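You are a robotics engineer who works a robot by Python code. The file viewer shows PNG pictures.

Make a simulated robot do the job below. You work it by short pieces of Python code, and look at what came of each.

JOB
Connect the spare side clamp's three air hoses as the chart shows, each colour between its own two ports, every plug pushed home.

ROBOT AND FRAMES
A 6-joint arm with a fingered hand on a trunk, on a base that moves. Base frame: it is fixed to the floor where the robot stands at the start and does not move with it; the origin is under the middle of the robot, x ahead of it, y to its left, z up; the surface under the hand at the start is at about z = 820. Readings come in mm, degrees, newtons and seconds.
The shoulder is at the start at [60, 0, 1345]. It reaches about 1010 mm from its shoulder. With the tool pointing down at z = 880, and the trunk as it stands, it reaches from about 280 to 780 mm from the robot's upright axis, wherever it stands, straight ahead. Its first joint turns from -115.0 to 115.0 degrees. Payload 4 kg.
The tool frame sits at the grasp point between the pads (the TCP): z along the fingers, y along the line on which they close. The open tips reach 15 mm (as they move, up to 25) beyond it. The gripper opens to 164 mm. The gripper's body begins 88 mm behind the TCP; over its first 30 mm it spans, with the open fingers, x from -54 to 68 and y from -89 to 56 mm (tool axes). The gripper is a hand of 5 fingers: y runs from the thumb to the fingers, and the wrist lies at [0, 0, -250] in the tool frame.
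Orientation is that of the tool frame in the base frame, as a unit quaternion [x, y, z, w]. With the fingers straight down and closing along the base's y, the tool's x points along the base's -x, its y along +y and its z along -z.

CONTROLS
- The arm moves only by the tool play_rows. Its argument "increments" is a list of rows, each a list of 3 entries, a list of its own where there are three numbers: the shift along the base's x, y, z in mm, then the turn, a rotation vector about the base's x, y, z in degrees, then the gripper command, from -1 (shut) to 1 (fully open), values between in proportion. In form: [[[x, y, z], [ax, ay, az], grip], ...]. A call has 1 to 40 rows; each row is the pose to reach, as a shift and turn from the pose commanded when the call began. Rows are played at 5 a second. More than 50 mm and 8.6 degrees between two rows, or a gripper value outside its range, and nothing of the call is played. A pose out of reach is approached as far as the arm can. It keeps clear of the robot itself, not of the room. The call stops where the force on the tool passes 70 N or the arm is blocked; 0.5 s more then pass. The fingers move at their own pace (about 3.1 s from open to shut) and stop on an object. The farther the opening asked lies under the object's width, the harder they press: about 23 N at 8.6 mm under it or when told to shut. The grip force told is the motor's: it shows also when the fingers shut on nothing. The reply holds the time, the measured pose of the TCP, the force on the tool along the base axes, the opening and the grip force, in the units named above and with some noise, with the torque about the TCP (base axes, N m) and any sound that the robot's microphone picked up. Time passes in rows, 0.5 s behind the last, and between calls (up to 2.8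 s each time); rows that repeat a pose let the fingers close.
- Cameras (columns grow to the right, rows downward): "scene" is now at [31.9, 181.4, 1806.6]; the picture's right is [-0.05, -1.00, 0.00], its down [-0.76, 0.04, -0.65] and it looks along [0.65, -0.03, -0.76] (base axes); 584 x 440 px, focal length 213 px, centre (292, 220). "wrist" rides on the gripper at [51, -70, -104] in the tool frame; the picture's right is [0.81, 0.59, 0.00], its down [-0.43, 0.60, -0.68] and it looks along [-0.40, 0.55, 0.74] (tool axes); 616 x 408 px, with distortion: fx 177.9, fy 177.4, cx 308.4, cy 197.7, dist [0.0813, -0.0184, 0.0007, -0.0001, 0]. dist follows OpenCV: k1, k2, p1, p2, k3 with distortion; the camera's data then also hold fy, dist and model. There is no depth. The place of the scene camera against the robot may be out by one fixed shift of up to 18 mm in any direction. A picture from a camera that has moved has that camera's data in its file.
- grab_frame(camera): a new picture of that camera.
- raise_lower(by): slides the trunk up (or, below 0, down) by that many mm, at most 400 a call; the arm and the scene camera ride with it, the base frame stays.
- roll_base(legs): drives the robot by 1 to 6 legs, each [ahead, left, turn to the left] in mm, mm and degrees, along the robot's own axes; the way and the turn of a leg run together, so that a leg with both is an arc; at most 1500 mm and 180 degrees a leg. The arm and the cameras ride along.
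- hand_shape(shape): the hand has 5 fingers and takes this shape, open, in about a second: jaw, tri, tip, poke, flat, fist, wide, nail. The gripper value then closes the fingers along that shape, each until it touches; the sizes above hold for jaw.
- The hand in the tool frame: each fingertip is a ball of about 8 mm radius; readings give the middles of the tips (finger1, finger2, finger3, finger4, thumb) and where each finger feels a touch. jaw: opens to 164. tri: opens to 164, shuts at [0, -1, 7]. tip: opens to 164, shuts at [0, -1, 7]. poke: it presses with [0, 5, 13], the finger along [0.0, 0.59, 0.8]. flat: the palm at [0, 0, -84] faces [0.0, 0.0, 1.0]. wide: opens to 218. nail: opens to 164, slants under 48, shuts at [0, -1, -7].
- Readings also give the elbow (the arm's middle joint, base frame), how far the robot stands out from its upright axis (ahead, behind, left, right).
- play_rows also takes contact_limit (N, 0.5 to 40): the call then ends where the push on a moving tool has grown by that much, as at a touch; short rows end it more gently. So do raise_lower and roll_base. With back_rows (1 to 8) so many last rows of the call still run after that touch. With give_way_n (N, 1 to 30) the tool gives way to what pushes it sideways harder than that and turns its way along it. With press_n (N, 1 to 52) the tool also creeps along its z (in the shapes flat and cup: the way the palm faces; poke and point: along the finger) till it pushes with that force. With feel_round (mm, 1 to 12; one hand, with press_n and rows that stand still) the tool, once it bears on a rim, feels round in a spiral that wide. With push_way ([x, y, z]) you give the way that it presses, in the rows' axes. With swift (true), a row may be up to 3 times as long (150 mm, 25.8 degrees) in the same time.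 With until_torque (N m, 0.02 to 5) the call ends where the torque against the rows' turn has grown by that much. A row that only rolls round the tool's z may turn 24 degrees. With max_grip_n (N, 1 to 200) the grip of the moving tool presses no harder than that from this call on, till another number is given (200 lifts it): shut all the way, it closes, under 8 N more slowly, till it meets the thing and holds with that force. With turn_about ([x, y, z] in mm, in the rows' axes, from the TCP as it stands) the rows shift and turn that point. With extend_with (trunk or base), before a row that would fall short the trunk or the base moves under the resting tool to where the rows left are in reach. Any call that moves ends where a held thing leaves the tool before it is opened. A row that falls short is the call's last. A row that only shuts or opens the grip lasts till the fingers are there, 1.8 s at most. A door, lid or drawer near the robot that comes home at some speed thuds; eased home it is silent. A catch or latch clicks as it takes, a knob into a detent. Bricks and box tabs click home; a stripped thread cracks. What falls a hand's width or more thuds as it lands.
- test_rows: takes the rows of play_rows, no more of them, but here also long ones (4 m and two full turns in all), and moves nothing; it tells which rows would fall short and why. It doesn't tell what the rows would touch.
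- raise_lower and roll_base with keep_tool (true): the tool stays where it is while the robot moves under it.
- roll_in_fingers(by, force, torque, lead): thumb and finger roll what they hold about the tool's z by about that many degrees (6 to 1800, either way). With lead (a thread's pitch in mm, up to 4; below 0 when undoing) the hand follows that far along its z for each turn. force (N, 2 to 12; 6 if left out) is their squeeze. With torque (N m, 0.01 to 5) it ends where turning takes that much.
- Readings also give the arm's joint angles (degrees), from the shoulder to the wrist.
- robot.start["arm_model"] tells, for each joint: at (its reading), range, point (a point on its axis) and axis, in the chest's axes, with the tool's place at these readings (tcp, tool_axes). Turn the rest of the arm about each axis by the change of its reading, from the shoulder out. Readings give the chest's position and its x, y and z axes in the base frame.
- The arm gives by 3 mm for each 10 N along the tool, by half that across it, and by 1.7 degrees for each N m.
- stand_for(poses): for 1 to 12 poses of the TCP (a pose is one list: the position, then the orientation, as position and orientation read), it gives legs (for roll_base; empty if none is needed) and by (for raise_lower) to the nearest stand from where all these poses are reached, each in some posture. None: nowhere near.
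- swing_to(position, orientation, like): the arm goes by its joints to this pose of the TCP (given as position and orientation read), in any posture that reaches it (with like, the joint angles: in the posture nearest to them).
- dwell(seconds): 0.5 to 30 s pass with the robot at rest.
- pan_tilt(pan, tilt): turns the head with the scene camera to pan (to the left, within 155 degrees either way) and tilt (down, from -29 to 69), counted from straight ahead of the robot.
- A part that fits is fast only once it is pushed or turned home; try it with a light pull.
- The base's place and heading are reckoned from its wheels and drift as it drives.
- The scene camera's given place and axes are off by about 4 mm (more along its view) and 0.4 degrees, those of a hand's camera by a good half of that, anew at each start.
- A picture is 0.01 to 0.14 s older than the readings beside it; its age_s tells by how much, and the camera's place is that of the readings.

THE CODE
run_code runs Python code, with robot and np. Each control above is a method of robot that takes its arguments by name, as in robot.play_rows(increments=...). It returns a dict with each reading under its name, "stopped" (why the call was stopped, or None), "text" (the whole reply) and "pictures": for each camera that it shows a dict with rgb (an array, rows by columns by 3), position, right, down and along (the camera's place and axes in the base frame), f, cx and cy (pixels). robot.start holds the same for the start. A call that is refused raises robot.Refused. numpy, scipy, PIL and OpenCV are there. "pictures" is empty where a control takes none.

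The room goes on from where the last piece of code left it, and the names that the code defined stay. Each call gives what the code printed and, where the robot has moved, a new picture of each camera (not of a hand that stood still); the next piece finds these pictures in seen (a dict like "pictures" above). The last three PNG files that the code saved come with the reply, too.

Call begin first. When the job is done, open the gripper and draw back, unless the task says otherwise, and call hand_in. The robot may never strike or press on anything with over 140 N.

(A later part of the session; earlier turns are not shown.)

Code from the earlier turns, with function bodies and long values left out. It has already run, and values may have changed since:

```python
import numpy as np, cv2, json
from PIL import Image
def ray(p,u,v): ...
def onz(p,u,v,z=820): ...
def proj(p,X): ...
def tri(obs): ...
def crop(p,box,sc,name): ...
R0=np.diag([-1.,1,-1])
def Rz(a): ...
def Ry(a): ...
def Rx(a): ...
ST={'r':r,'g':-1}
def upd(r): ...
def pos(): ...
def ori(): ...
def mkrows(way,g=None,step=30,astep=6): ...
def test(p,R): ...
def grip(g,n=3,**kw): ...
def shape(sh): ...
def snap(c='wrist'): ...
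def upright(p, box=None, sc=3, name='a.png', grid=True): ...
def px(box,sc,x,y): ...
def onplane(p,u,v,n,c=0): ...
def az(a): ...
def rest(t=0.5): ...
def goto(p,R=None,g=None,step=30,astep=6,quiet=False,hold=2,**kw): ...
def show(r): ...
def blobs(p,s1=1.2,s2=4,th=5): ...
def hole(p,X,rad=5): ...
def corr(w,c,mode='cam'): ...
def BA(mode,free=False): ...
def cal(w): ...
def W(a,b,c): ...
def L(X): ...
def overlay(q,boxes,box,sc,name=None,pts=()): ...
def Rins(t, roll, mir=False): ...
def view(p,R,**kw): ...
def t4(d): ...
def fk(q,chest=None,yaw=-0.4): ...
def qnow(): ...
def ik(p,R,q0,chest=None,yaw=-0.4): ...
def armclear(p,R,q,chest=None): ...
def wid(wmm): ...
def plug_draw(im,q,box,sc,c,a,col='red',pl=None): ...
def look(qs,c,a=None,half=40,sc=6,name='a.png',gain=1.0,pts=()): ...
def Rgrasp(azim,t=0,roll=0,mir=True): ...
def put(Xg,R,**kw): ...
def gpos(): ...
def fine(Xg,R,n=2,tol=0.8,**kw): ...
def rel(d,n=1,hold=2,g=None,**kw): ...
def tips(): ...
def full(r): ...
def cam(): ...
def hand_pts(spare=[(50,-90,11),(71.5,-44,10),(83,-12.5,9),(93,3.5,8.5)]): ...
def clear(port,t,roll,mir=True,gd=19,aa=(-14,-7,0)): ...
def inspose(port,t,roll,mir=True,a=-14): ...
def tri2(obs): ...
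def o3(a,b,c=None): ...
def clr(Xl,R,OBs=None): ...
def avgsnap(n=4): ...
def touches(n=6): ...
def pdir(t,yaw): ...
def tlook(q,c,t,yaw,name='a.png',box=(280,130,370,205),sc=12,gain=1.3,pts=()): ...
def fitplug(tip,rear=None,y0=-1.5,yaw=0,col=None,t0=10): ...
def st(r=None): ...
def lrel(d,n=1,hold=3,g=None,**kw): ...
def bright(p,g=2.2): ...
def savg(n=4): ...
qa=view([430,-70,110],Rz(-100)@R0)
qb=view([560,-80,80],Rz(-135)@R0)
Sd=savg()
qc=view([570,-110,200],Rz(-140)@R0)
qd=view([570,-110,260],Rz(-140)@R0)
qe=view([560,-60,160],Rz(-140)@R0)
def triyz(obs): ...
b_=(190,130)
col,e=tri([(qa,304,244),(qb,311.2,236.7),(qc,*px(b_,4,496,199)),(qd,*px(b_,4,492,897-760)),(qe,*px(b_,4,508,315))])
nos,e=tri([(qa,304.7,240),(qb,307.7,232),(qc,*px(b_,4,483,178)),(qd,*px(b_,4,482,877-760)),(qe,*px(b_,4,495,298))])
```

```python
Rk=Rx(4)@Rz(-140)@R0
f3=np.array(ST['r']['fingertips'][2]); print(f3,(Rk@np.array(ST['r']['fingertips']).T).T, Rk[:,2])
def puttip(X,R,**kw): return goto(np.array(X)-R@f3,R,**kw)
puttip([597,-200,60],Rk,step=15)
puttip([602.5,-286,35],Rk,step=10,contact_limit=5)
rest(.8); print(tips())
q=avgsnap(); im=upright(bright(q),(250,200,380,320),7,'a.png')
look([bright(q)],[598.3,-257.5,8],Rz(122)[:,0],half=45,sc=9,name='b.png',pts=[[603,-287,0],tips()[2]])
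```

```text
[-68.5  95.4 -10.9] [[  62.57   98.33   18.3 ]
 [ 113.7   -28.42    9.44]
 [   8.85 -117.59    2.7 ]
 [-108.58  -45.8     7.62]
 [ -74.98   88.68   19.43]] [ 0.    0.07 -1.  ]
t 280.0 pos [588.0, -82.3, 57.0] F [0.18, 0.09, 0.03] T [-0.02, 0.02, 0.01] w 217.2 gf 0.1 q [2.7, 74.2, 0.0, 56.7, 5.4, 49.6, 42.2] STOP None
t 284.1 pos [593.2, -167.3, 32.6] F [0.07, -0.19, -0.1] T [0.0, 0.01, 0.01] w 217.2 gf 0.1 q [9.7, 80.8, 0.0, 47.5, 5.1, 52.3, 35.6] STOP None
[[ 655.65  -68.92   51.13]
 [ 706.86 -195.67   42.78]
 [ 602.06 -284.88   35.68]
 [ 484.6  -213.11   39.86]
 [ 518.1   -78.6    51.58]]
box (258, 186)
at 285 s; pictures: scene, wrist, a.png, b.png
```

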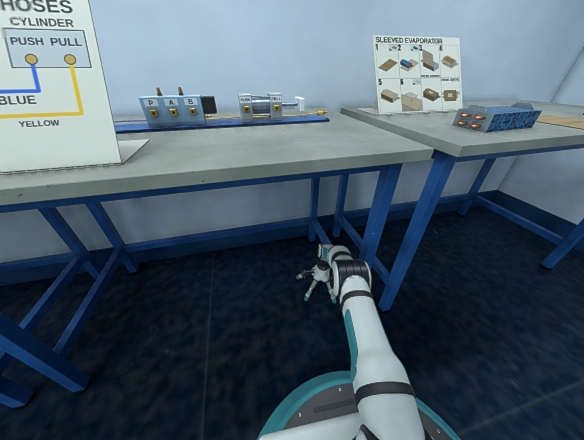

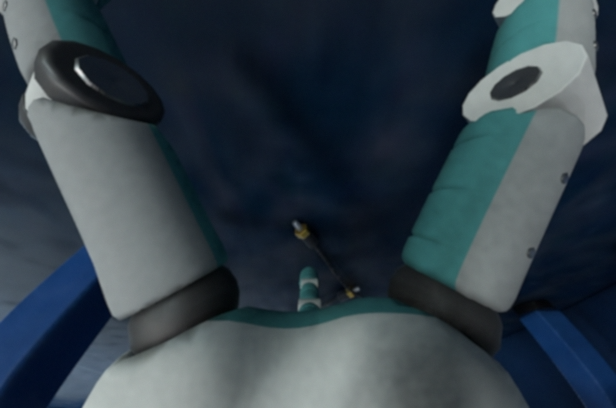

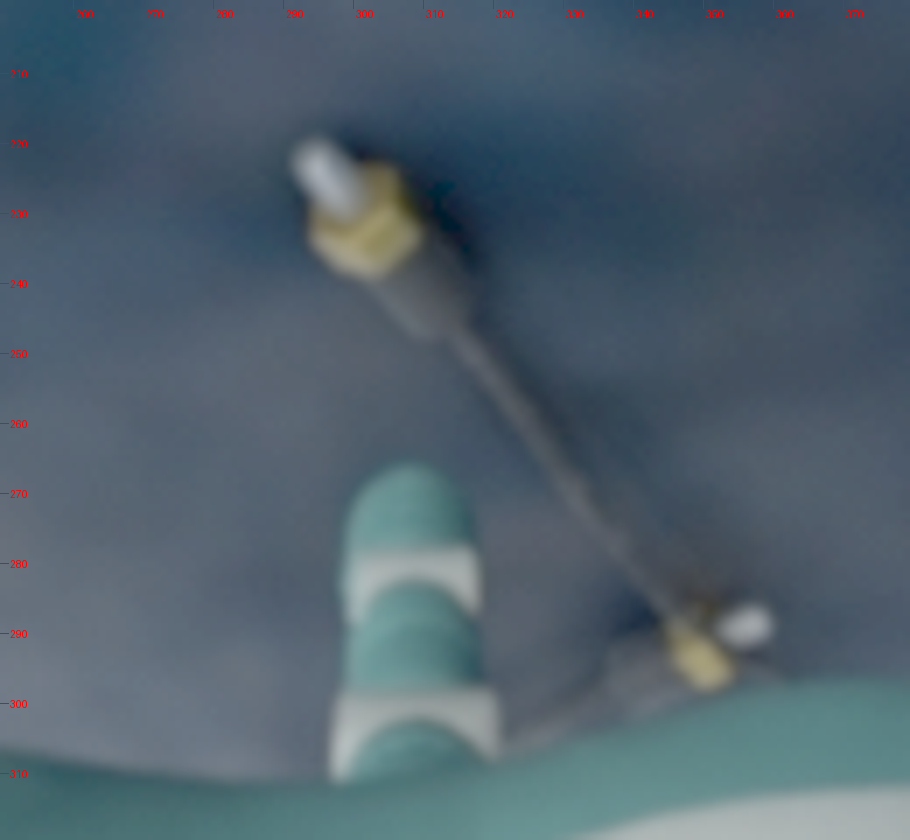

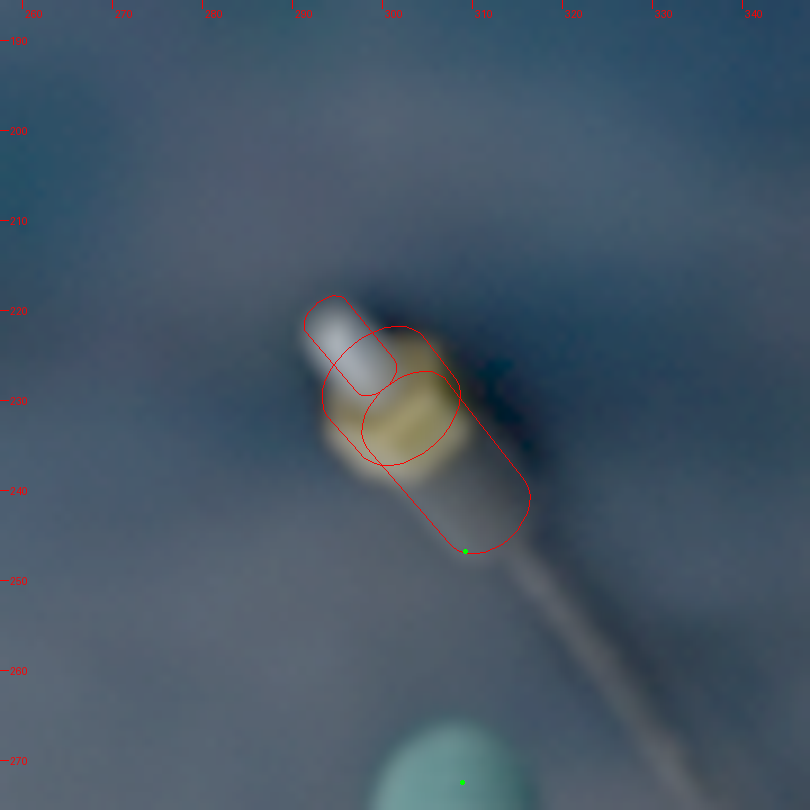

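```python
r=rel([0,-3,-15],n=3)
r=rel([0,0,-16],n=12,contact_limit=2.5); print(tips())
r=rel([0,0,0.8],n=1)
ims=[np.array(upright(bright(snap()),(260,200,380,310),4,None))]
for i in range(2):
    r=rel([-1,20,0],n=6); print(tips()[2])
    ims.append(np.array(upright(bright(snap()),(260,200,380,310),4,None)))
Image.fromarray(np.hstack(ims)).save('a.png')
```

```text
t 286.0 pos [593.6, -171.9, 18.3] F [0.04, 0.18, -0.37] T [-0.02, 0.01, -0.04] w 217.2 gf 0.0 q [10.0, 83.7, 0.0, 44.2, 5.0, 52.7, 35.3] STOP None
t 289.1 pos [594.5, -171.5, 2.4] F [-0.3, 0.7, 1.4] T [-0.19, -0.03, 0.02] w 217.4 gf 0.0 q [9.9, 85.9, 0.0, 42.0, 4.7, 52.6, 35.7] STOP stopped in row 13: the force on the tool changed by as much as was asked; the commanded pose now lies on the row's line, as far along as the tool got
   >> touch: [-, -, [-70.2, 96.2, -5.5], -, -]
   >> stopped in row 13: the force on the tool changed by as much as was asked; the commanded pose now lies on the row's line, as far along as the tool got
[[ 656.57  -72.85   20.69]
 [ 708.26 -199.43   12.62]
 [ 603.08 -290.87    6.29]
 [ 486.06 -217.7     9.56]
 [ 519.06  -83.05   21.04]]
t 289.9 pos [595.3, -171.3, 3.8] F [-0.35, 0.29, 0.63] T [-0.04, -0.04, -0.06] w 217.4 gf 0.1 q [9.9, 85.8, 0.0, 42.0, 4.9, 52.7, 35.5] STOP None
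   >> touch: [-, -, [-69.9, 96.4, -3.6], -, -]
t 291.6 pos [593.1, -150.0, 3.3] F [-0.27, -0.99, 1.18] T [-0.17, -0.03, 0.0] w 216.9 gf 0.1 q [8.3, 84.5, 0.0, 44.6, 4.8, 51.2, 37.1] STOP None
   >> touch: [-, -, [-68.1, 94.4, -6.3], -, -]
[ 602.1  -266.18    6.36]
t 293.6 pos [592.4, -130.8, 3.6] F [-0.3, -0.13, 0.31] T [-0.06, 0.02, 0.04] w 217.2 gf 0.0 q [6.7, 83.5, 0.0, 46.7, 5.1, 50.1, 38.4] STOP None
   >> touch: [-, -, [-66.2, 92.8, -9.4], -, -]
[ 600.83 -250.17    7.76]
at 294 s; pictures: scene, wrist, a.png
```

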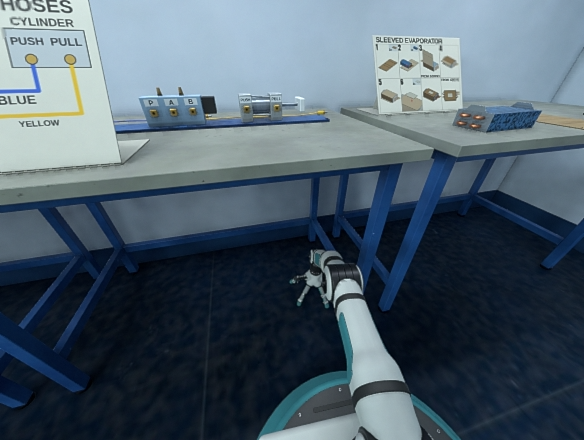

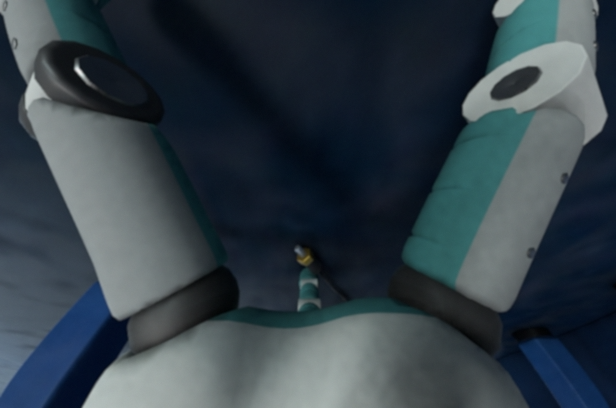

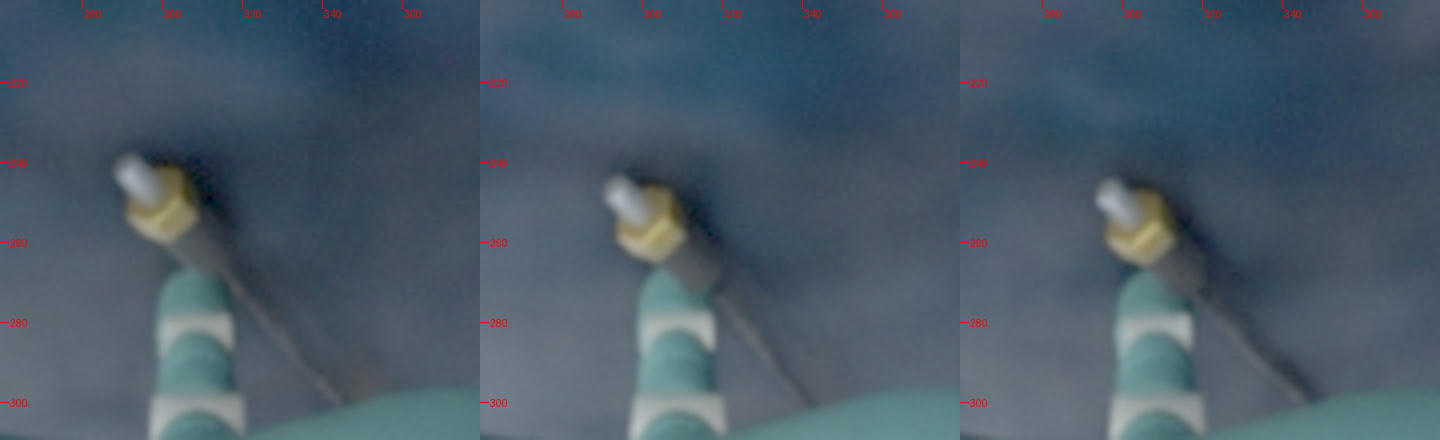

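```python
ims=[]
for i in range(3):
    r=rel([0,35,0],n=10); print(tips()[2])
    ims.append(np.array(upright(bright(snap()),(260,200,380,310),4,None)))
Image.fromarray(np.hstack(ims)).save('a.png')
```

```text
t 296.1 pos [592.6, -95.2, 1.9] F [-0.59, 0.49, 1.22] T [-0.17, 0.0, -0.03] w 217.2 gf 0.1 q [3.7, 82.7, 0.0, 48.5, 5.0, 48.9, 41.5] STOP None
   >> touch: [-, -, [-68.6, 96.1, -4.6], -, -]
[ 600.83 -214.56    6.65]
t 298.9 pos [591.6, -61.3, 2.9] F [0.02, -0.76, 0.73] T [-0.13, -0.02, 0.01] w 216.9 gf 0.1 q [0.9, 82.0, 0.0, 49.9, 5.2, 48.0, 44.0] STOP None
   >> touch: [-, -, [-68.7, 95.5, -5.2], -, -]
[ 600.18 -178.2     5.61]
t 301.5 pos [593.1, -25.3, 3.0] F [-0.18, -0.05, 0.43] T [-0.06, -0.01, -0.01] w 217.2 gf 0.1 q [-2.1, 82.1, 0.0, 49.8, 5.3, 47.9, 46.9] STOP None
   >> touch: [-, -, [-70.3, 96.1, -4.2], -, -]
[ 601.95 -144.04    7.3 ]
at 302 s; pictures: scene, wrist, a.png
```

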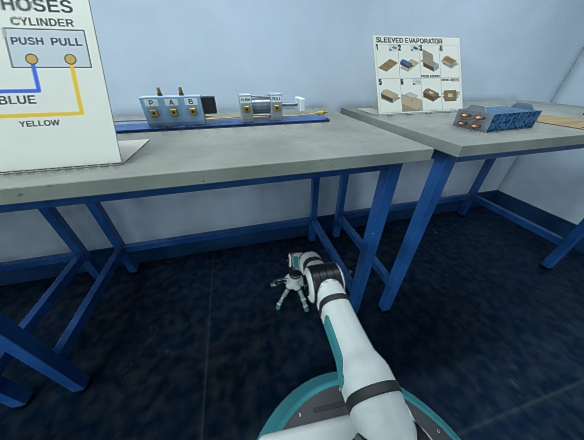

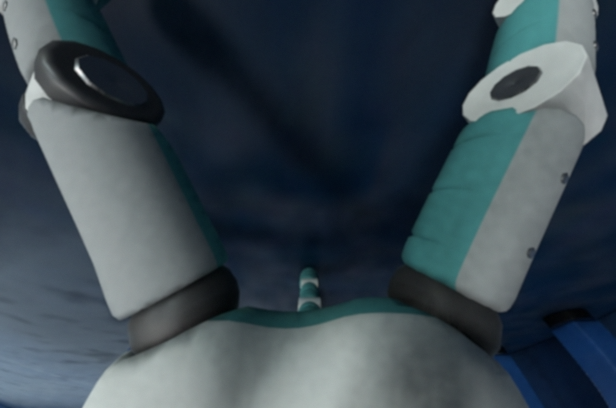

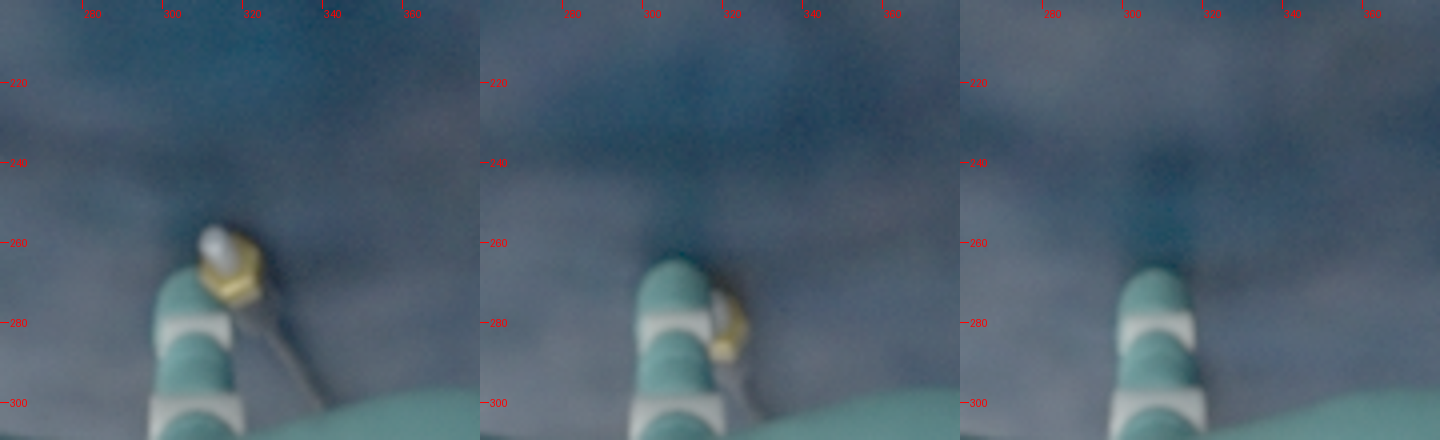

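```python
rel([0,0,40],n=3)
qa=view([595,-120,45],Rz(-140)@R0); qa['rgb']=avgsnap()['rgb']
qb=view([590,-130,45],Rz(-100)@R0); qb['rgb']=avgsnap()['rgb']
look([bright(qa),bright(qb)],[610,-215,8],None,half=50,sc=7)
```

```text
t 302.6 pos [592.7, -26.9, 42.3] F [-0.32, -0.09, -0.14] T [0.01, -0.01, -0.01] w 217.1 gf 0.2 q [-2.0, 76.4, 0.0, 54.7, 5.3, 48.6, 46.9] STOP None
5 err [0.4 1.3 2. ] q [4.3, 77.1, 0.0, 52.4, 0.2, 50.4, 44.3] None
6 err [-1.1 -0.1 -1.1] q [5.3, 76.6, 0.0, 53.9, 0.0, 49.3, 3.3] None
box (264, 175) box (221, 166)
at 308 s; pictures: scene, wrist, a.png
```

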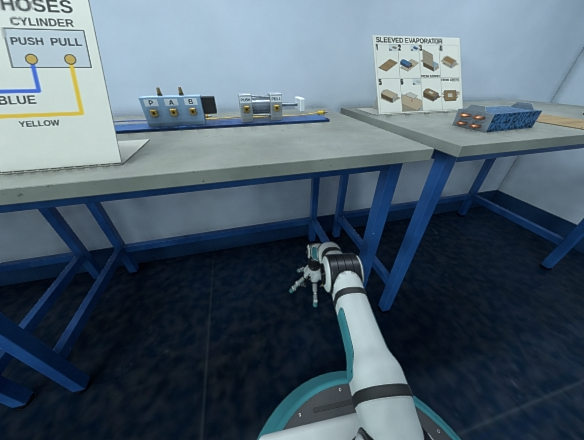

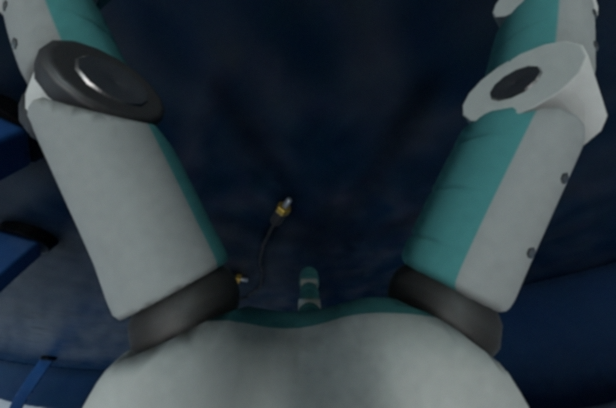

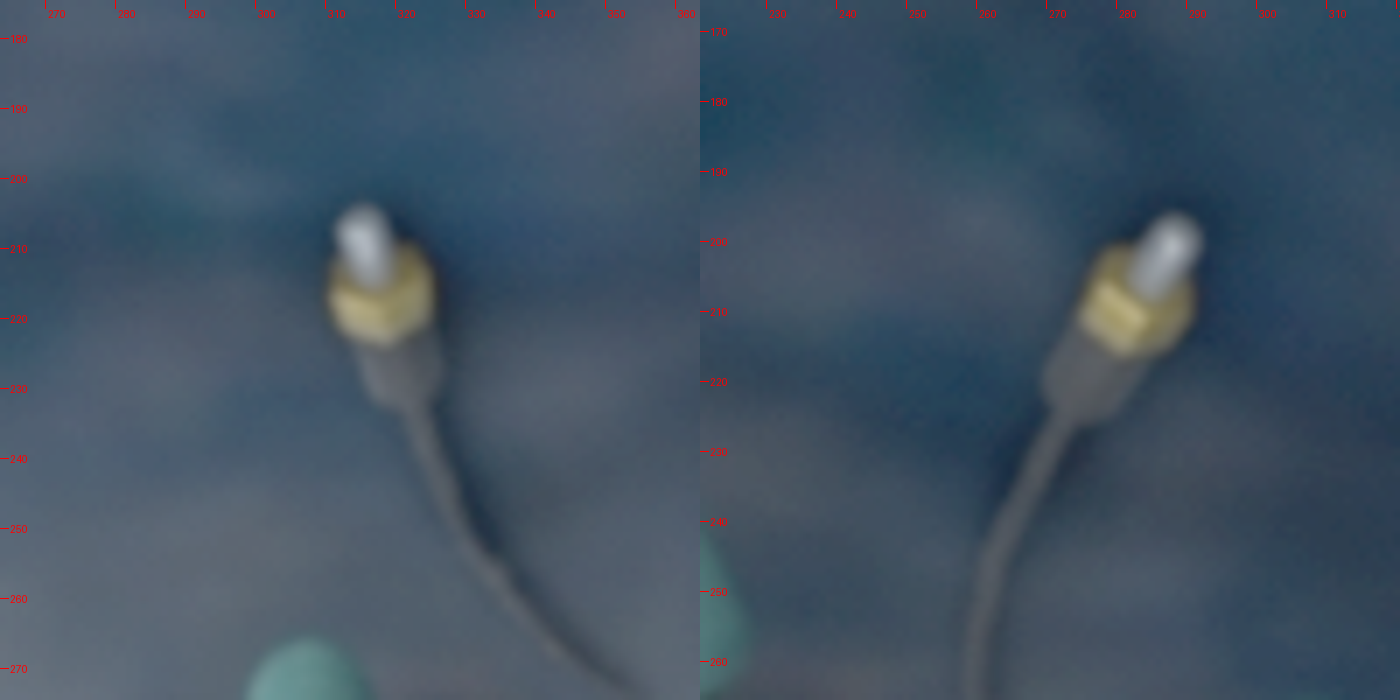

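```python
ba,bb=(264,175),(221,166)
tip,e=tri([(qa,*px(ba,7,361,228)),(qb,*px(bb,7,1175-700,238))]);print(tip,e)
col,e=tri([(qa,*px(ba,7,383,293)),(qb,*px(bb,7,1137-700,299))]);print(col,e)
rear,e=tri([(qa,*px(ba,7,407,378)),(qb,*px(bb,7,1080-700,392))]);print(rear,e)
a=(tip-rear);print(np.linalg.norm(a));a[2]=0;a/=np.linalg.norm(a); print(np.degrees(np.arctan2(a[1],a[0])))
cP=col-15*a; print(cP); look([bright(qa),bright(qb)],cP,a,half=35,sc=8)
```

```text
[ 606.81 -180.26    8.47] [array([-0. , -0.1]), array([-0. ,  0.1])]
[ 612.05 -196.4     7.43] [array([-0.2, -0.5]), array([-0.1,  0.5])]
[ 619.43 -221.34    6.88] [array([0., 0.]), array([ 0., -0.])]
43.00822053212331
107.07590661606342
[ 616.45 -210.74    7.43]
box (283, 183) box (246, 176)
at 308 s; pictures: a.png
```

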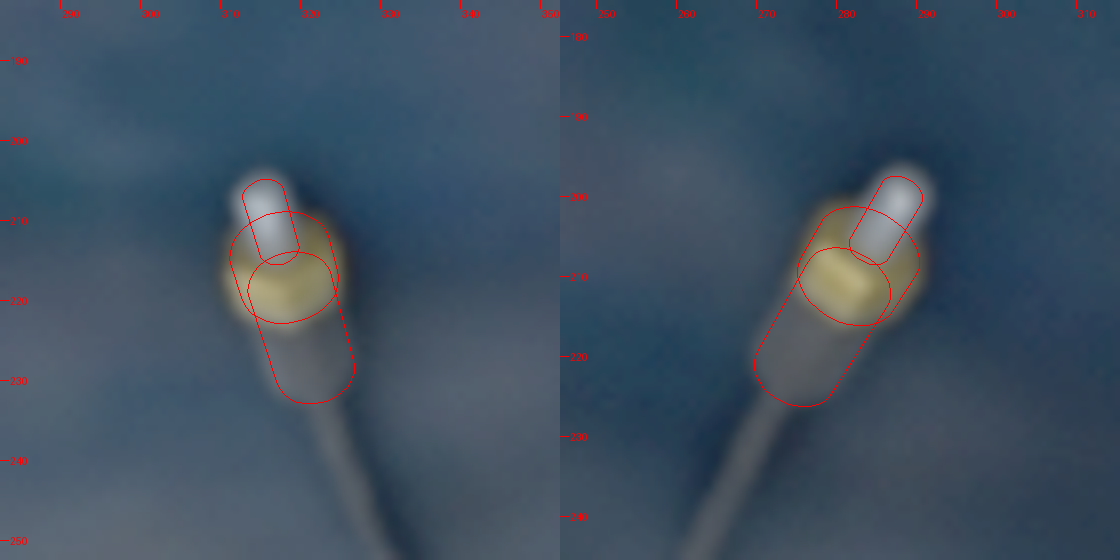

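```python
puttip([625,-215,45],Rk,step=15,quiet=True)
puttip([635,-236,30],Rk,step=10); rest(.6); print(tips()[2])
e=np.array([634.5,-236,16])-tips()[2]; r=rel(e,n=3)
r=rel([0,0,-13],n=10,contact_limit=2.5); print(tips()[2])
r=rel([0,0,1.5],n=1)
ims=[np.array(upright(bright(snap()),(260,200,380,310),3,None))]
for i in range(3):
    r=rel(22*Rz(117)[:,0],n=7); print(tips()[2])
    ims.append(np.array(upright(bright(snap()),(260,200,380,310),3,None)))
Image.fromarray(np.hstack(ims)).save('a.png')
```

```text
t 311.2 pos [627.5, -118.9, 27.0] F [0.11, 0.47, 0.06] T [-0.01, 0.0, -0.02] w 217.1 gf 0.1 q [5.4, 90.2, 0.0, 29.6, 4.4, 60.7, 40.9] STOP None
[ 636.11 -236.29   30.44]
t 313.0 pos [625.9, -119.5, 13.5] F [0.07, 0.0, -0.29] T [-0.04, 0.01, -0.05] w 217.1 gf 0.0 q [5.5, 92.4, 0.0, 27.4, 4.9, 60.7, 40.6] STOP None
t 315.6 pos [626.5, -117.6, 1.8] F [0.2, 0.1, 1.3] T [-0.17, -0.04, -0.04] w 217.0 gf 0.1 q [5.2, 95.9, 0.0, 22.1, 4.1, 62.3, 41.4] STOP stopped in row 11: the force on the tool changed by as much as was asked; the commanded pose now lies on the row's line, as far along as the tool got
   >> touch: [-, -, [-68.4, 94.3, -3.6], -, -]
   >> stopped in row 11: the force on the tool changed by as much as was asked; the commanded pose now lies on the row's line, as far along as the tool got
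[ 634.59 -235.47    5.91]
t 316.4 pos [625.8, -118.7, 4.6] F [-0.1, 0.29, 0.19] T [-0.04, 0.02, 0.0] w 217.0 gf 0.0 q [5.3, 94.9, 0.0, 23.9, 4.4, 61.6, 41.0] STOP None
   >> touch: [-, -, [-70.5, 94.9, -4.7], -, -]
t 318.3 pos [615.1, -98.8, 5.3] F [0.29, 0.16, -0.25] T [-0.02, -0.02, -0.01] w 217.2 gf 0.0 q [3.9, 89.1, 0.0, 35.3, 4.7, 55.9, 41.9] STOP None
[ 623.04 -218.4     8.84]
t 320.3 pos [606.0, -79.4, 4.9] F [-0.06, -0.22, 0.3] T [0.0, 0.02, -0.01] w 217.2 gf 0.1 q [2.4, 85.7, 0.0, 42.1, 4.9, 52.4, 43.1] STOP None
[ 613.94 -199.      8.44]
t 322.2 pos [595.1, -60.1, 4.4] F [0.14, 0.24, -0.14] T [0.01, 0.01, -0.02] w 217.2 gf 0.0 q [0.7, 82.9, 0.0, 47.8, 5.1, 49.5, 44.3] STOP None
[ 603.04 -179.7     7.94]
at 322 s; pictures: scene, wrist, a.png
```

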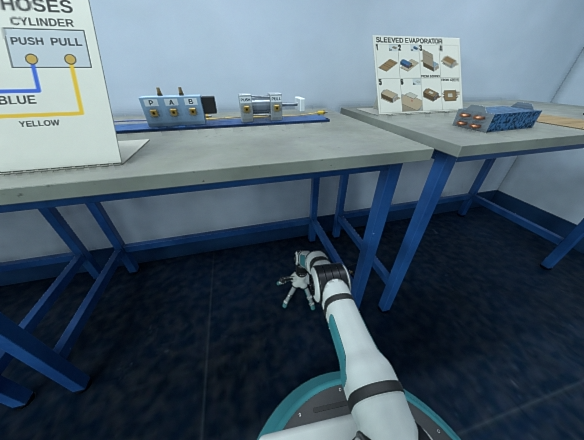

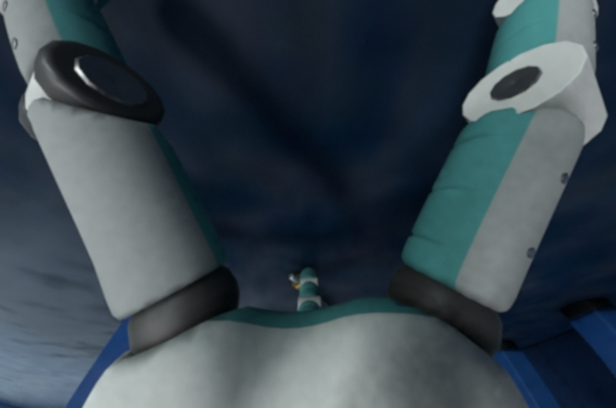

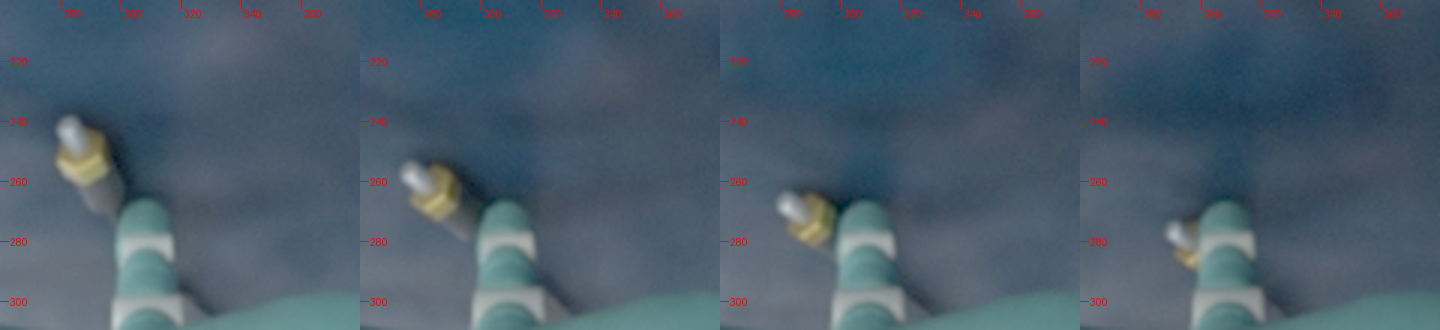

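```python
rel([0,0,40],n=3)
qa=view([585,-125,45],Rz(-140)@R0); qa['rgb']=avgsnap()['rgb']
qb=view([580,-140,45],Rz(-70)@R0); qb['rgb']=avgsnap()['rgb']
look([bright(qa),bright(qb)],[595,-195,8],None,half=50,sc=7)
```

```text
t 323.3 pos [594.1, -59.9, 45.3] F [-0.57, -0.31, 0.37] T [0.02, -0.01, -0.02] w 217.2 gf 0.0 q [0.8, 76.7, 0.0, 53.7, 5.1, 49.7, 44.3] STOP None
7 err [ 1.6  0.5 -1.9] q [5.0, 76.1, 0.0, 55.1, 0.4, 48.9, 43.3] None
8 err [ 0.5 -0.4  1. ] q [6.3, 75.1, 0.0, 56.8, 0.4, 48.2, -28.0] None
box (261, 163) box (211, 134)
at 330 s; pictures: scene, wrist, a.png
```

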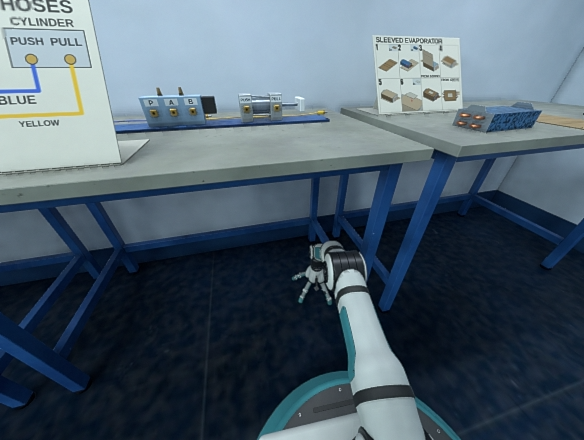

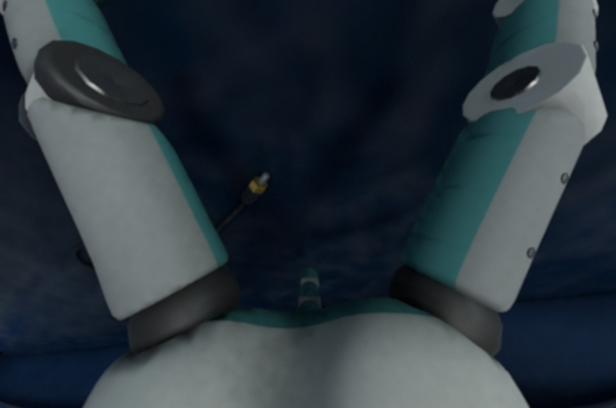

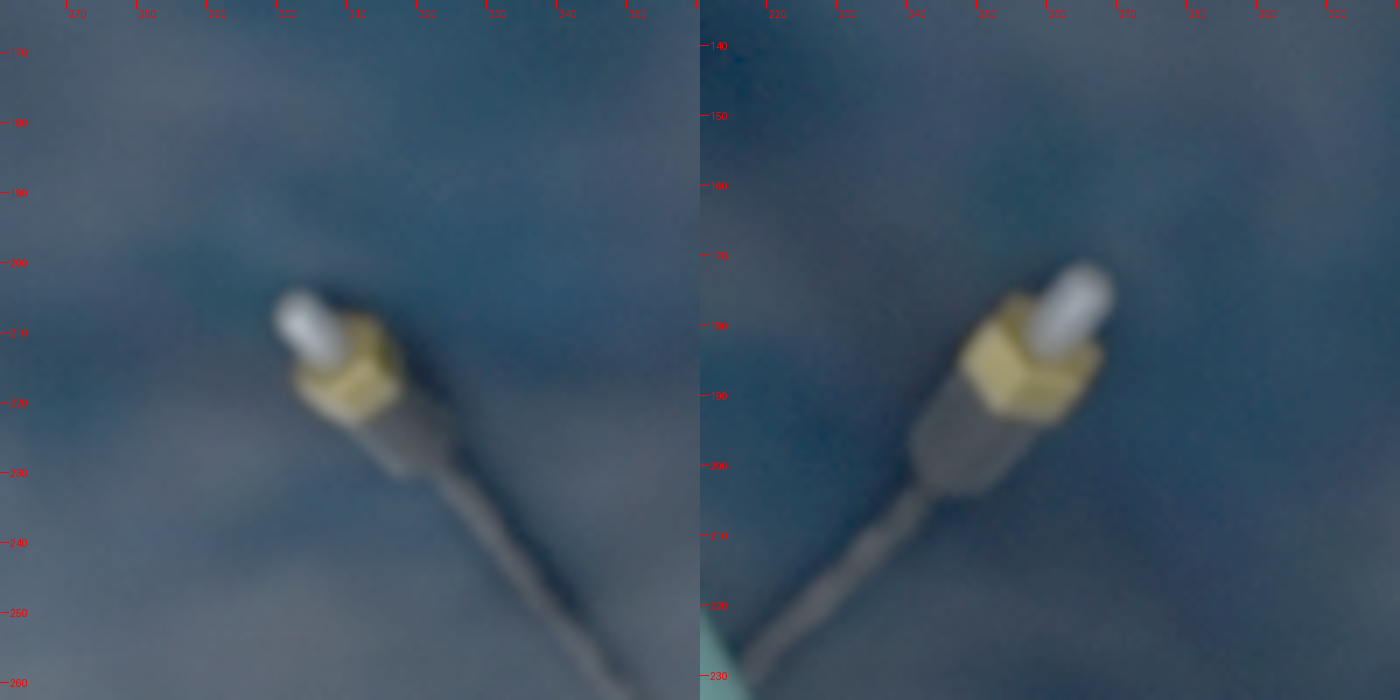

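```python
def plugpose(q1,b1,q2,b2,sc,tp,cl,rr,w=700):
    f=lambda d:tri([(q1,*px(b1,sc,*d[0])),(q2,*px(b2,sc,d[1][0]-w,d[1][1]))])
    (tip,e1),(col,e2),(rear,e3)=f(tp),f(cl),f(rr); print(tip,col,rear,np.abs([e1,e2,e3]).max())
    a=tip-rear; print('len',np.linalg.norm(a)); a[2]=0; a/=np.linalg.norm(a); az_=np.degrees(np.arctan2(a[1],a[0]))
    c=((col-15*a)+(rear+11*a)+(tip-31*a))/3; print('centre',c,'azim',az_); return c,a,az_
cP,a,azp=plugpose(qa,(261,163),qb,(211,134),7,[(297,314),(1089,288)],[(349,368),(1031,358)],[(421,447),(950,462)])
look([bright(qa),bright(qb)],cP,a,half=35,sc=8)
```

```text
[ 584.54 -184.26    9.32] [ 594.01 -197.84    8.17] [ 608.82 -218.66    7.99] 0.7
len 42.13052567701326
centre [ 602.52 -209.78    8.49] azim 125.222847704499
box (277, 182) box (220, 152)
at 330 s; pictures: a.png
```

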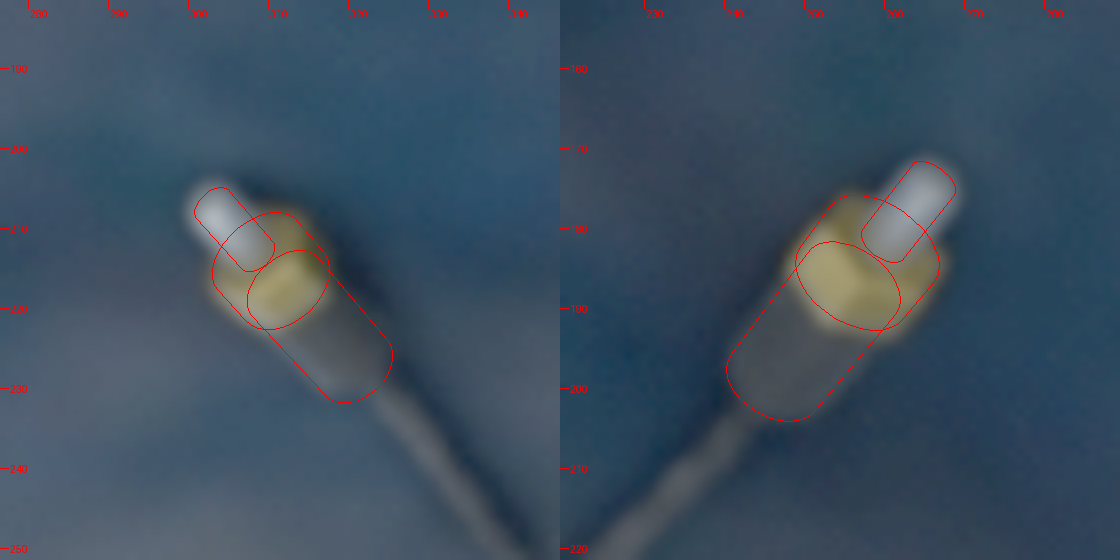

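```python
puttip([603,-215,45],Rk,step=15,quiet=True)
puttip([608,-237,30],Rk,step=10); rest(.6); print(tips()[2])
e=np.array([608.5,-238,16])-tips()[2]; r=rel(e,n=3)
r=rel([0,0,-13],n=10,contact_limit=2.5); print(tips()[2])
r=rel([0,0,0.8],n=1)
ims=[np.array(upright(bright(snap()),(260,200,380,310),3,None))]
for i in range(3):
    r=rel(25*Rz(97)[:,0],n=7); print(tips()[2])
    ims.append(np.array(upright(bright(snap()),(260,200,380,310),3,None)))
Image.fromarray(np.hstack(ims)).save('b.png')
rel([0,0,40],n=3)
qa=view([595,-90,45],Rz(-140)@R0); qa['rgb']=avgsnap()['rgb']
qb=view([595,-125,45],Rz(-70)@R0); qb['rgb']=avgsnap()['rgb']
look([bright(qa),bright(qb)],[605,-155,8],None,half=50,sc=7)
```

```text
t 334.1 pos [598.6, -119.5, 28.0] F [-0.06, -0.07, -0.15] T [0.02, -0.02, 0.03] w 217.2 gf 0.1 q [5.7, 81.5, 0.0, 46.7, 4.9, 52.6, 39.4] STOP None
[ 607.45 -239.04   31.35]
t 335.7 pos [599.9, -118.5, 12.3] F [-0.17, -0.25, 0.03] T [-0.03, 0.01, 0.04] w 217.2 gf 0.1 q [5.6, 84.5, 0.0, 43.2, 4.9, 53.1, 39.5] STOP None
t 338.2 pos [602.4, -120.0, 2.9] F [-0.5, -0.8, 3.4] T [-0.3, -0.02, -0.02] w 217.3 gf 0.2 q [5.5, 86.3, 0.0, 41.2, 4.2, 53.1, 40.1] STOP stopped in row 10: the force on the tool changed by as much as was asked; the commanded pose now lies on the row's line, as far along as the tool got
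   >> touch: [-, -, [-68.3, 93.9, -3.9], -, -]
   >> stopped in row 10: the force on the tool changed by as much as was asked; the commanded pose now lies on the row's line, as far along as the tool got
[ 610.93 -237.54    7.15]
t 339.0 pos [601.2, -117.6, 2.9] F [0.3, -0.37, 1.15] T [-0.11, -0.01, 0.02] w 217.3 gf 0.2 q [5.5, 86.0, 0.0, 41.7, 4.6, 53.1, 39.9] STOP None
   >> touch: [-, -, [-68.7, 94.7, -4.4], -, -]
t 341.0 pos [597.0, -94.4, 4.5] F [0.3, -0.51, 0.89] T [-0.09, -0.04, 0.04] w 217.5 gf 0.0 q [3.6, 84.6, 0.0, 44.6, 4.8, 51.5, 41.5] STOP None
   >> touch: [-, -, [-68.1, 94.1, -8.1], -, -]
[ 606.56 -213.35    8.31]
t 342.9 pos [595.1, -69.2, 4.7] F [0.34, -1.1, 0.38] T [-0.06, 0.01, 0.01] w 217.5 gf 0.1 q [1.5, 83.5, 0.0, 46.9, 5.0, 50.1, 43.4] STOP None
   >> touch: [-, -, [-66.9, 93.9, -9.1], -, -]
[ 604.66 -188.15    8.51]
t 345.1 pos [592.0, -44.2, 4.3] F [-0.14, -0.53, 0.64] T [-0.07, -0.01, 0.01] w 217.0 gf 0.1 q [-0.5, 82.5, 0.0, 48.7, 5.0, 49.2, 45.3] STOP None
   >> touch: [-, -, [-68.2, 94.9, -3.7], -, -]
[ 599.71 -160.41    6.49]
t 346.1 pos [592.3, -44.0, 42.2] F [-0.34, -0.26, 0.12] T [-0.02, -0.03, -0.02] w 217.0 gf 0.0 q [-0.5, 77.1, 0.0, 53.5, 5.2, 49.8, 45.3] STOP None
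9 err [ 0.7 -0.3  0.5] q [1.9, 76.7, 0.0, 53.5, 0.2, 49.6, 46.4] None
10 err [-2.1  0.4  0.2] q [4.8, 77.3, 0.0, 52.4, 0.2, 50.6, -25.9] None
box (262, 159) box (232, 127)
at 352 s; pictures: scene, wrist, b.png, a.png
```

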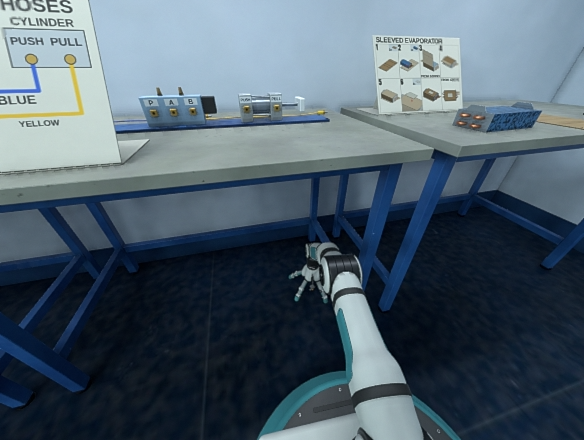

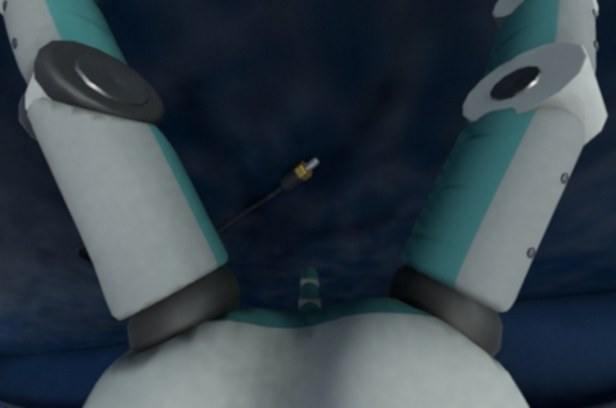

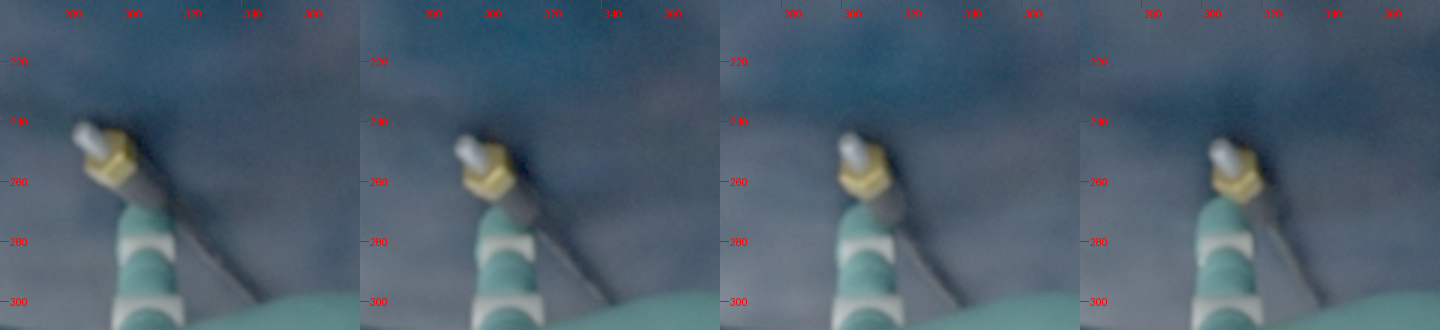

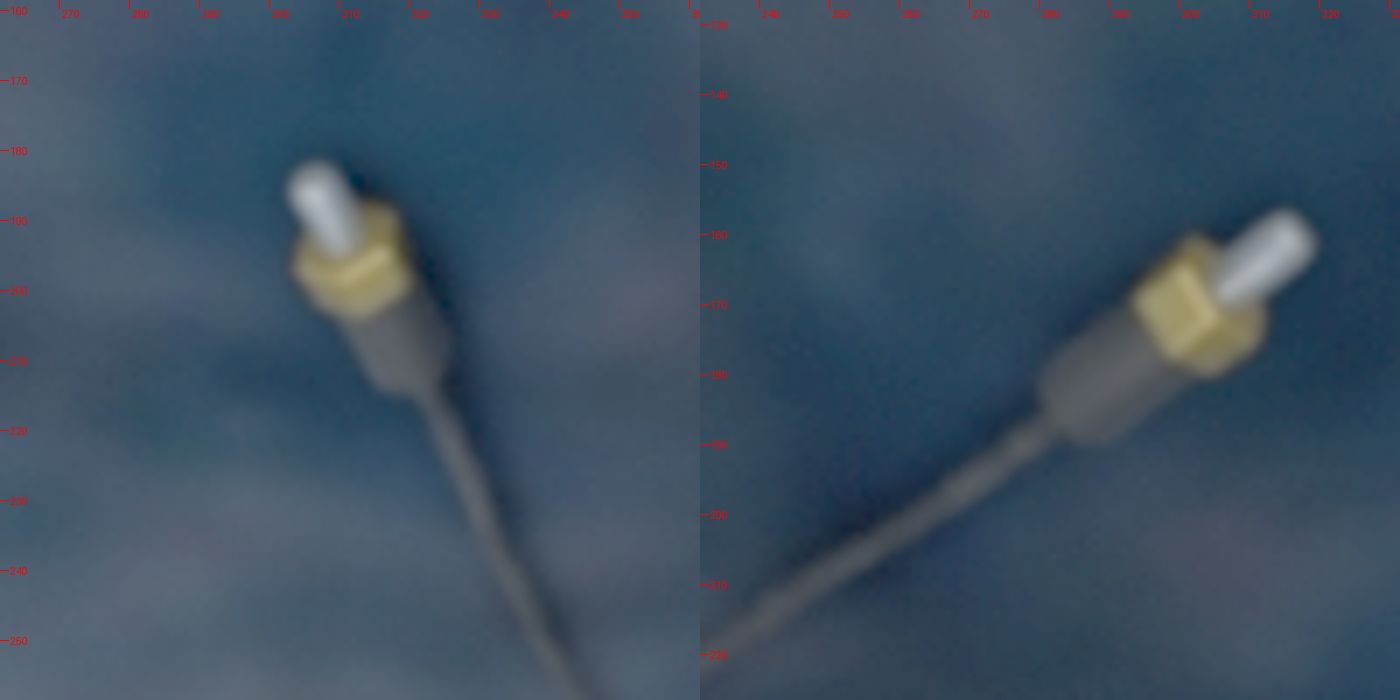

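```python
cP,a,azp=plugpose(qa,(262,159),qb,(232,127),7,[(315,185),(1290,237)],[(355,259),(1200,307)],[(410,360),(1072,407)])
shape('nail')
Rg=Rgrasp(azp,0); G=np.array([0,-1.5,-7.])
put([cP[0],cP[1],50],Rg,g=wid(26)); grip(wid(26),6)
fine([cP[0],cP[1],24],Rg); print(ST['r']['fingertips']); print(tips())
q=avgsnap(); look([bright(q)],cP,a,half=70,sc=6,pts=list(tips()[[1,2,4]]))
```

```text
[ 595.07 -118.69    9.45] [ 602.15 -132.97    9.04] [ 613.48 -155.77    8.25] 0.3
len 41.41901757093984
centre [ 608.75 -146.26    8.91] azim 116.39135516321831
t 354.5 pos [610.3, -146.0, 44.4] F [0.16, -0.07, 0.0] T [0.03, 0.02, -0.01] w 107.0 gf 0.0 q [6.3, 81.9, 0.0, 43.3, 0.0, 54.7, -34.4] STOP None
fine err [-0.49 -0.3   0.7 ] ang [-0.1   0.06  0.27]
[[111.7, -35.9, -9.8], [12.2, 17.0, -7.3], [-11.9, 16.4, -6.6], [-112.8, -36.3, -10.2], [0.2, -21.3, -8.0]]
[[ 527.41  -62.16   27.44]
 [ 619.33 -127.36   24.96]
 [ 629.6  -149.17   24.28]
 [ 627.78 -262.98   28.08]
 [ 590.48 -155.26   25.74]]
box (249, 101)
at 359 s; pictures: scene, wrist, a.png
```

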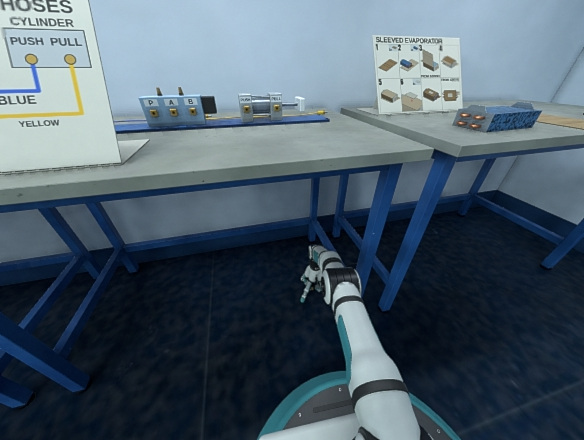

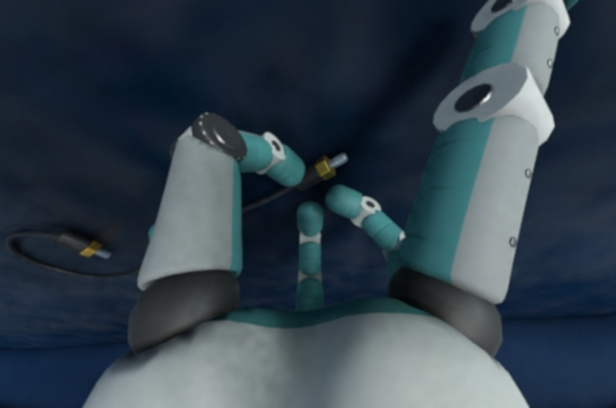

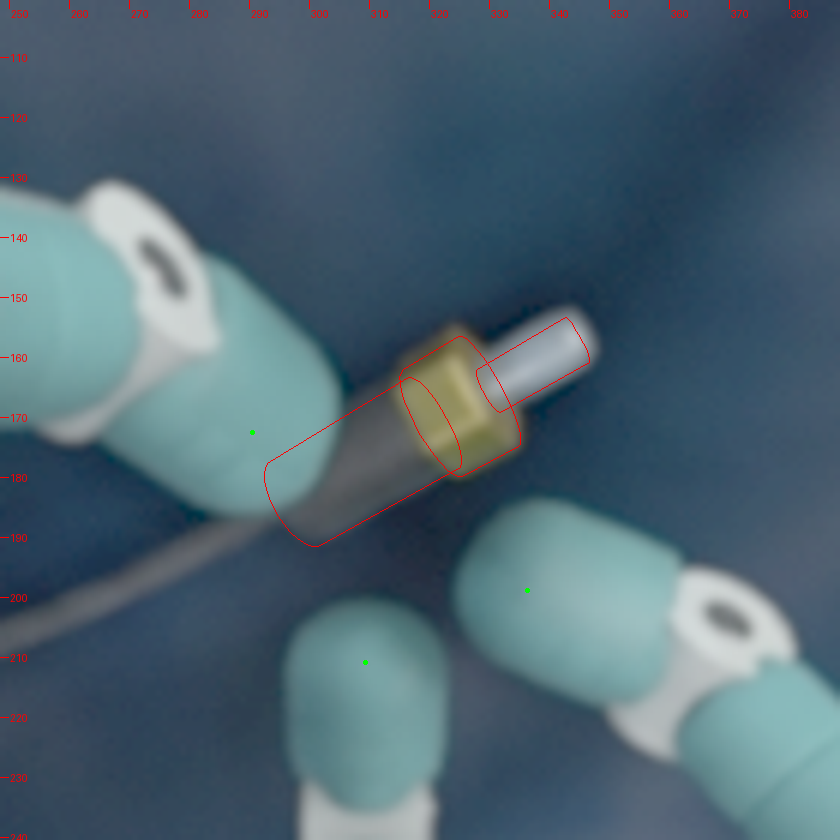

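```python
r=rel([0,0,-9],n=2)
r=rel([0,0,-12],n=10,contact_limit=2.5); full(r); print(tips())
r=upd(robot.play_rows(increments=[[[0,0,0],[0,0,0],-1]]*10,press_n=3,max_grip_n=6)); ST['g']=-1; full(r)
q=avgsnap(2); tlook(bright(q),[0,-1.5,-6],0,0,box=(275,140,365,215),name='b.png',gain=1)
r=rel([0,0,20],n=4); full(r)
r=rest(1); full(r)
q=avgsnap(2); tlook(bright(q),[0,-1.5,-6],0,0,box=(275,140,365,215),gain=1)
```

```text
t 360.7 pos [609.3, -145.5, 8.2] F [-0.13, -0.39, -0.33] T [0.0, -0.03, 0.03] w 26.2 gf 0.1 q [6.3, 87.5, 0.0, 37.6, -0.1, 54.7, -34.3] STOP None
t 363.2 pos [610.9, -146.0, 0.5] F [-0.6, 0.8, 1.0] T [-0.02, -0.03, -0.03] w 26.6 gf 0.1 q [6.3, 89.4, 0.0, 35.3, -0.1, 55.2, -34.4] STOP stopped in row 10: the force on the tool changed by as much as was asked; the commanded pose now lies on the row's line, as far along as the tool got
   >> touch: [-, -, [-12.5, 17.7, 0.1], -, -]
   >> stopped in row 10: the force on the tool changed by as much as was asked; the commanded pose now lies on the row's line, as far along as the tool got
time: 363.2 | position: [610.9, -146.0, 0.5] | torque: [-0.02, -0.03, -0.03] | gripper_width: 26.6 | finger_force: 0.1 | fingertips: [[111.7, -35.9, -9.8], [11.7, 16.1, -7.9], [-12.1, 16.0, -8.2], [-112.8, -36.3, -10.2], [0.2, -21.3, -8.0]] | touch: [-, -, [-12.5, 17.7, 0.1], -, -] | joint angles: [6.3, 89.4, 0.0, 35.3, -0.1, 55.2, -34.4] | stopped in row 10: the force on the tool changed by as much as was asked; the commanded pose now lies on the row's line, as far along as the tool got
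[[ 528.71  -62.26   10.24]
 [ 620.05 -128.31    8.36]
 [ 630.64 -149.62    8.69]
 [ 629.08 -263.08   10.88]
 [ 591.78 -155.36    8.54]]
time: 366.4 | position: [609.8, -146.9, 4.3] | mean force: [-0.94, -1.04, 4.74] | torque: [-0.11, 0.13, -0.01] | gripper_width: 13.9 | finger_force: 6.0 | fingertips: [[100.6, -32.8, -1.1], [8.1, 12.0, -7.9], [-8.1, 10.9, -7.8], [-101.1, -33.1, -1.5], [0.2, -13.6, -8.1]] | touch: [[101.5, -33.7, 4.9], [9.0, 5.0, -9.0], [-8.3, 5.4, -7.8], [-101.1, -32.8, 5.9], [0.6, -8.0, -7.9]] | joint angles: [6.3, 88.5, 0.0, 36.4, -0.4, 55.2, -34.1]
t 367.7 pos [609.8, -145.3, 22.1] F [-0.32, 0.09, -0.5] T [0.01, 0.0, -0.02] w 13.5 gf 5.5 q [6.3, 85.0, 0.0, 40.2, -0.1, 54.6, -34.3] STOP None
   >> touch: [-, [10.0, 4.9, -7.6], [-8.4, 5.2, -8.5], -, [-0.5, -8.5, -7.9]]
time: 367.7 | position: [609.8, -145.3, 22.1] | mean force: [-0.32, 0.09, -0.5] | torque: [0.01, 0.0, -0.02] | gripper_width: 13.5 | finger_force: 5.5 | fingertips: [[88.1, -28.9, 6.1], [8.3, 11.2, -8.1], [-8.1, 10.9, -7.8], [-96.6, -31.1, 2.3], [0.2, -13.6, -8.1]] | touch: [-, [10.0, 4.9, -7.6], [-8.4, 5.2, -8.5], -, [-0.5, -8.5, -7.9]] | joint angles: [6.3, 85.0, 0.0, 40.2, -0.1, 54.6, -34.3]
time: 368.7 | position: [609.8, -145.3, 22.0] | mean force: [-0.06, -0.12, -0.17] | torque: [-0.02, -0.02, 0.02] | gripper_width: 13.5 | finger_force: 6.0 | fingertips: [[88.1, -28.9, 6.1], [8.3, 10.6, -8.3], [-8.6, 11.1, -8.0], [-96.6, -31.1, 2.3], [0.2, -13.6, -8.1]] | touch: [-, [10.3, 4.8, -9.8], [-8.4, 5.1, -7.4], -, [-0.3, -7.6, -7.7]] | joint angles: [6.3, 85.1, 0.0, 40.2, -0.1, 54.6, -34.3]
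at 369 s; pictures: scene, wrist, b.png, a.png
```

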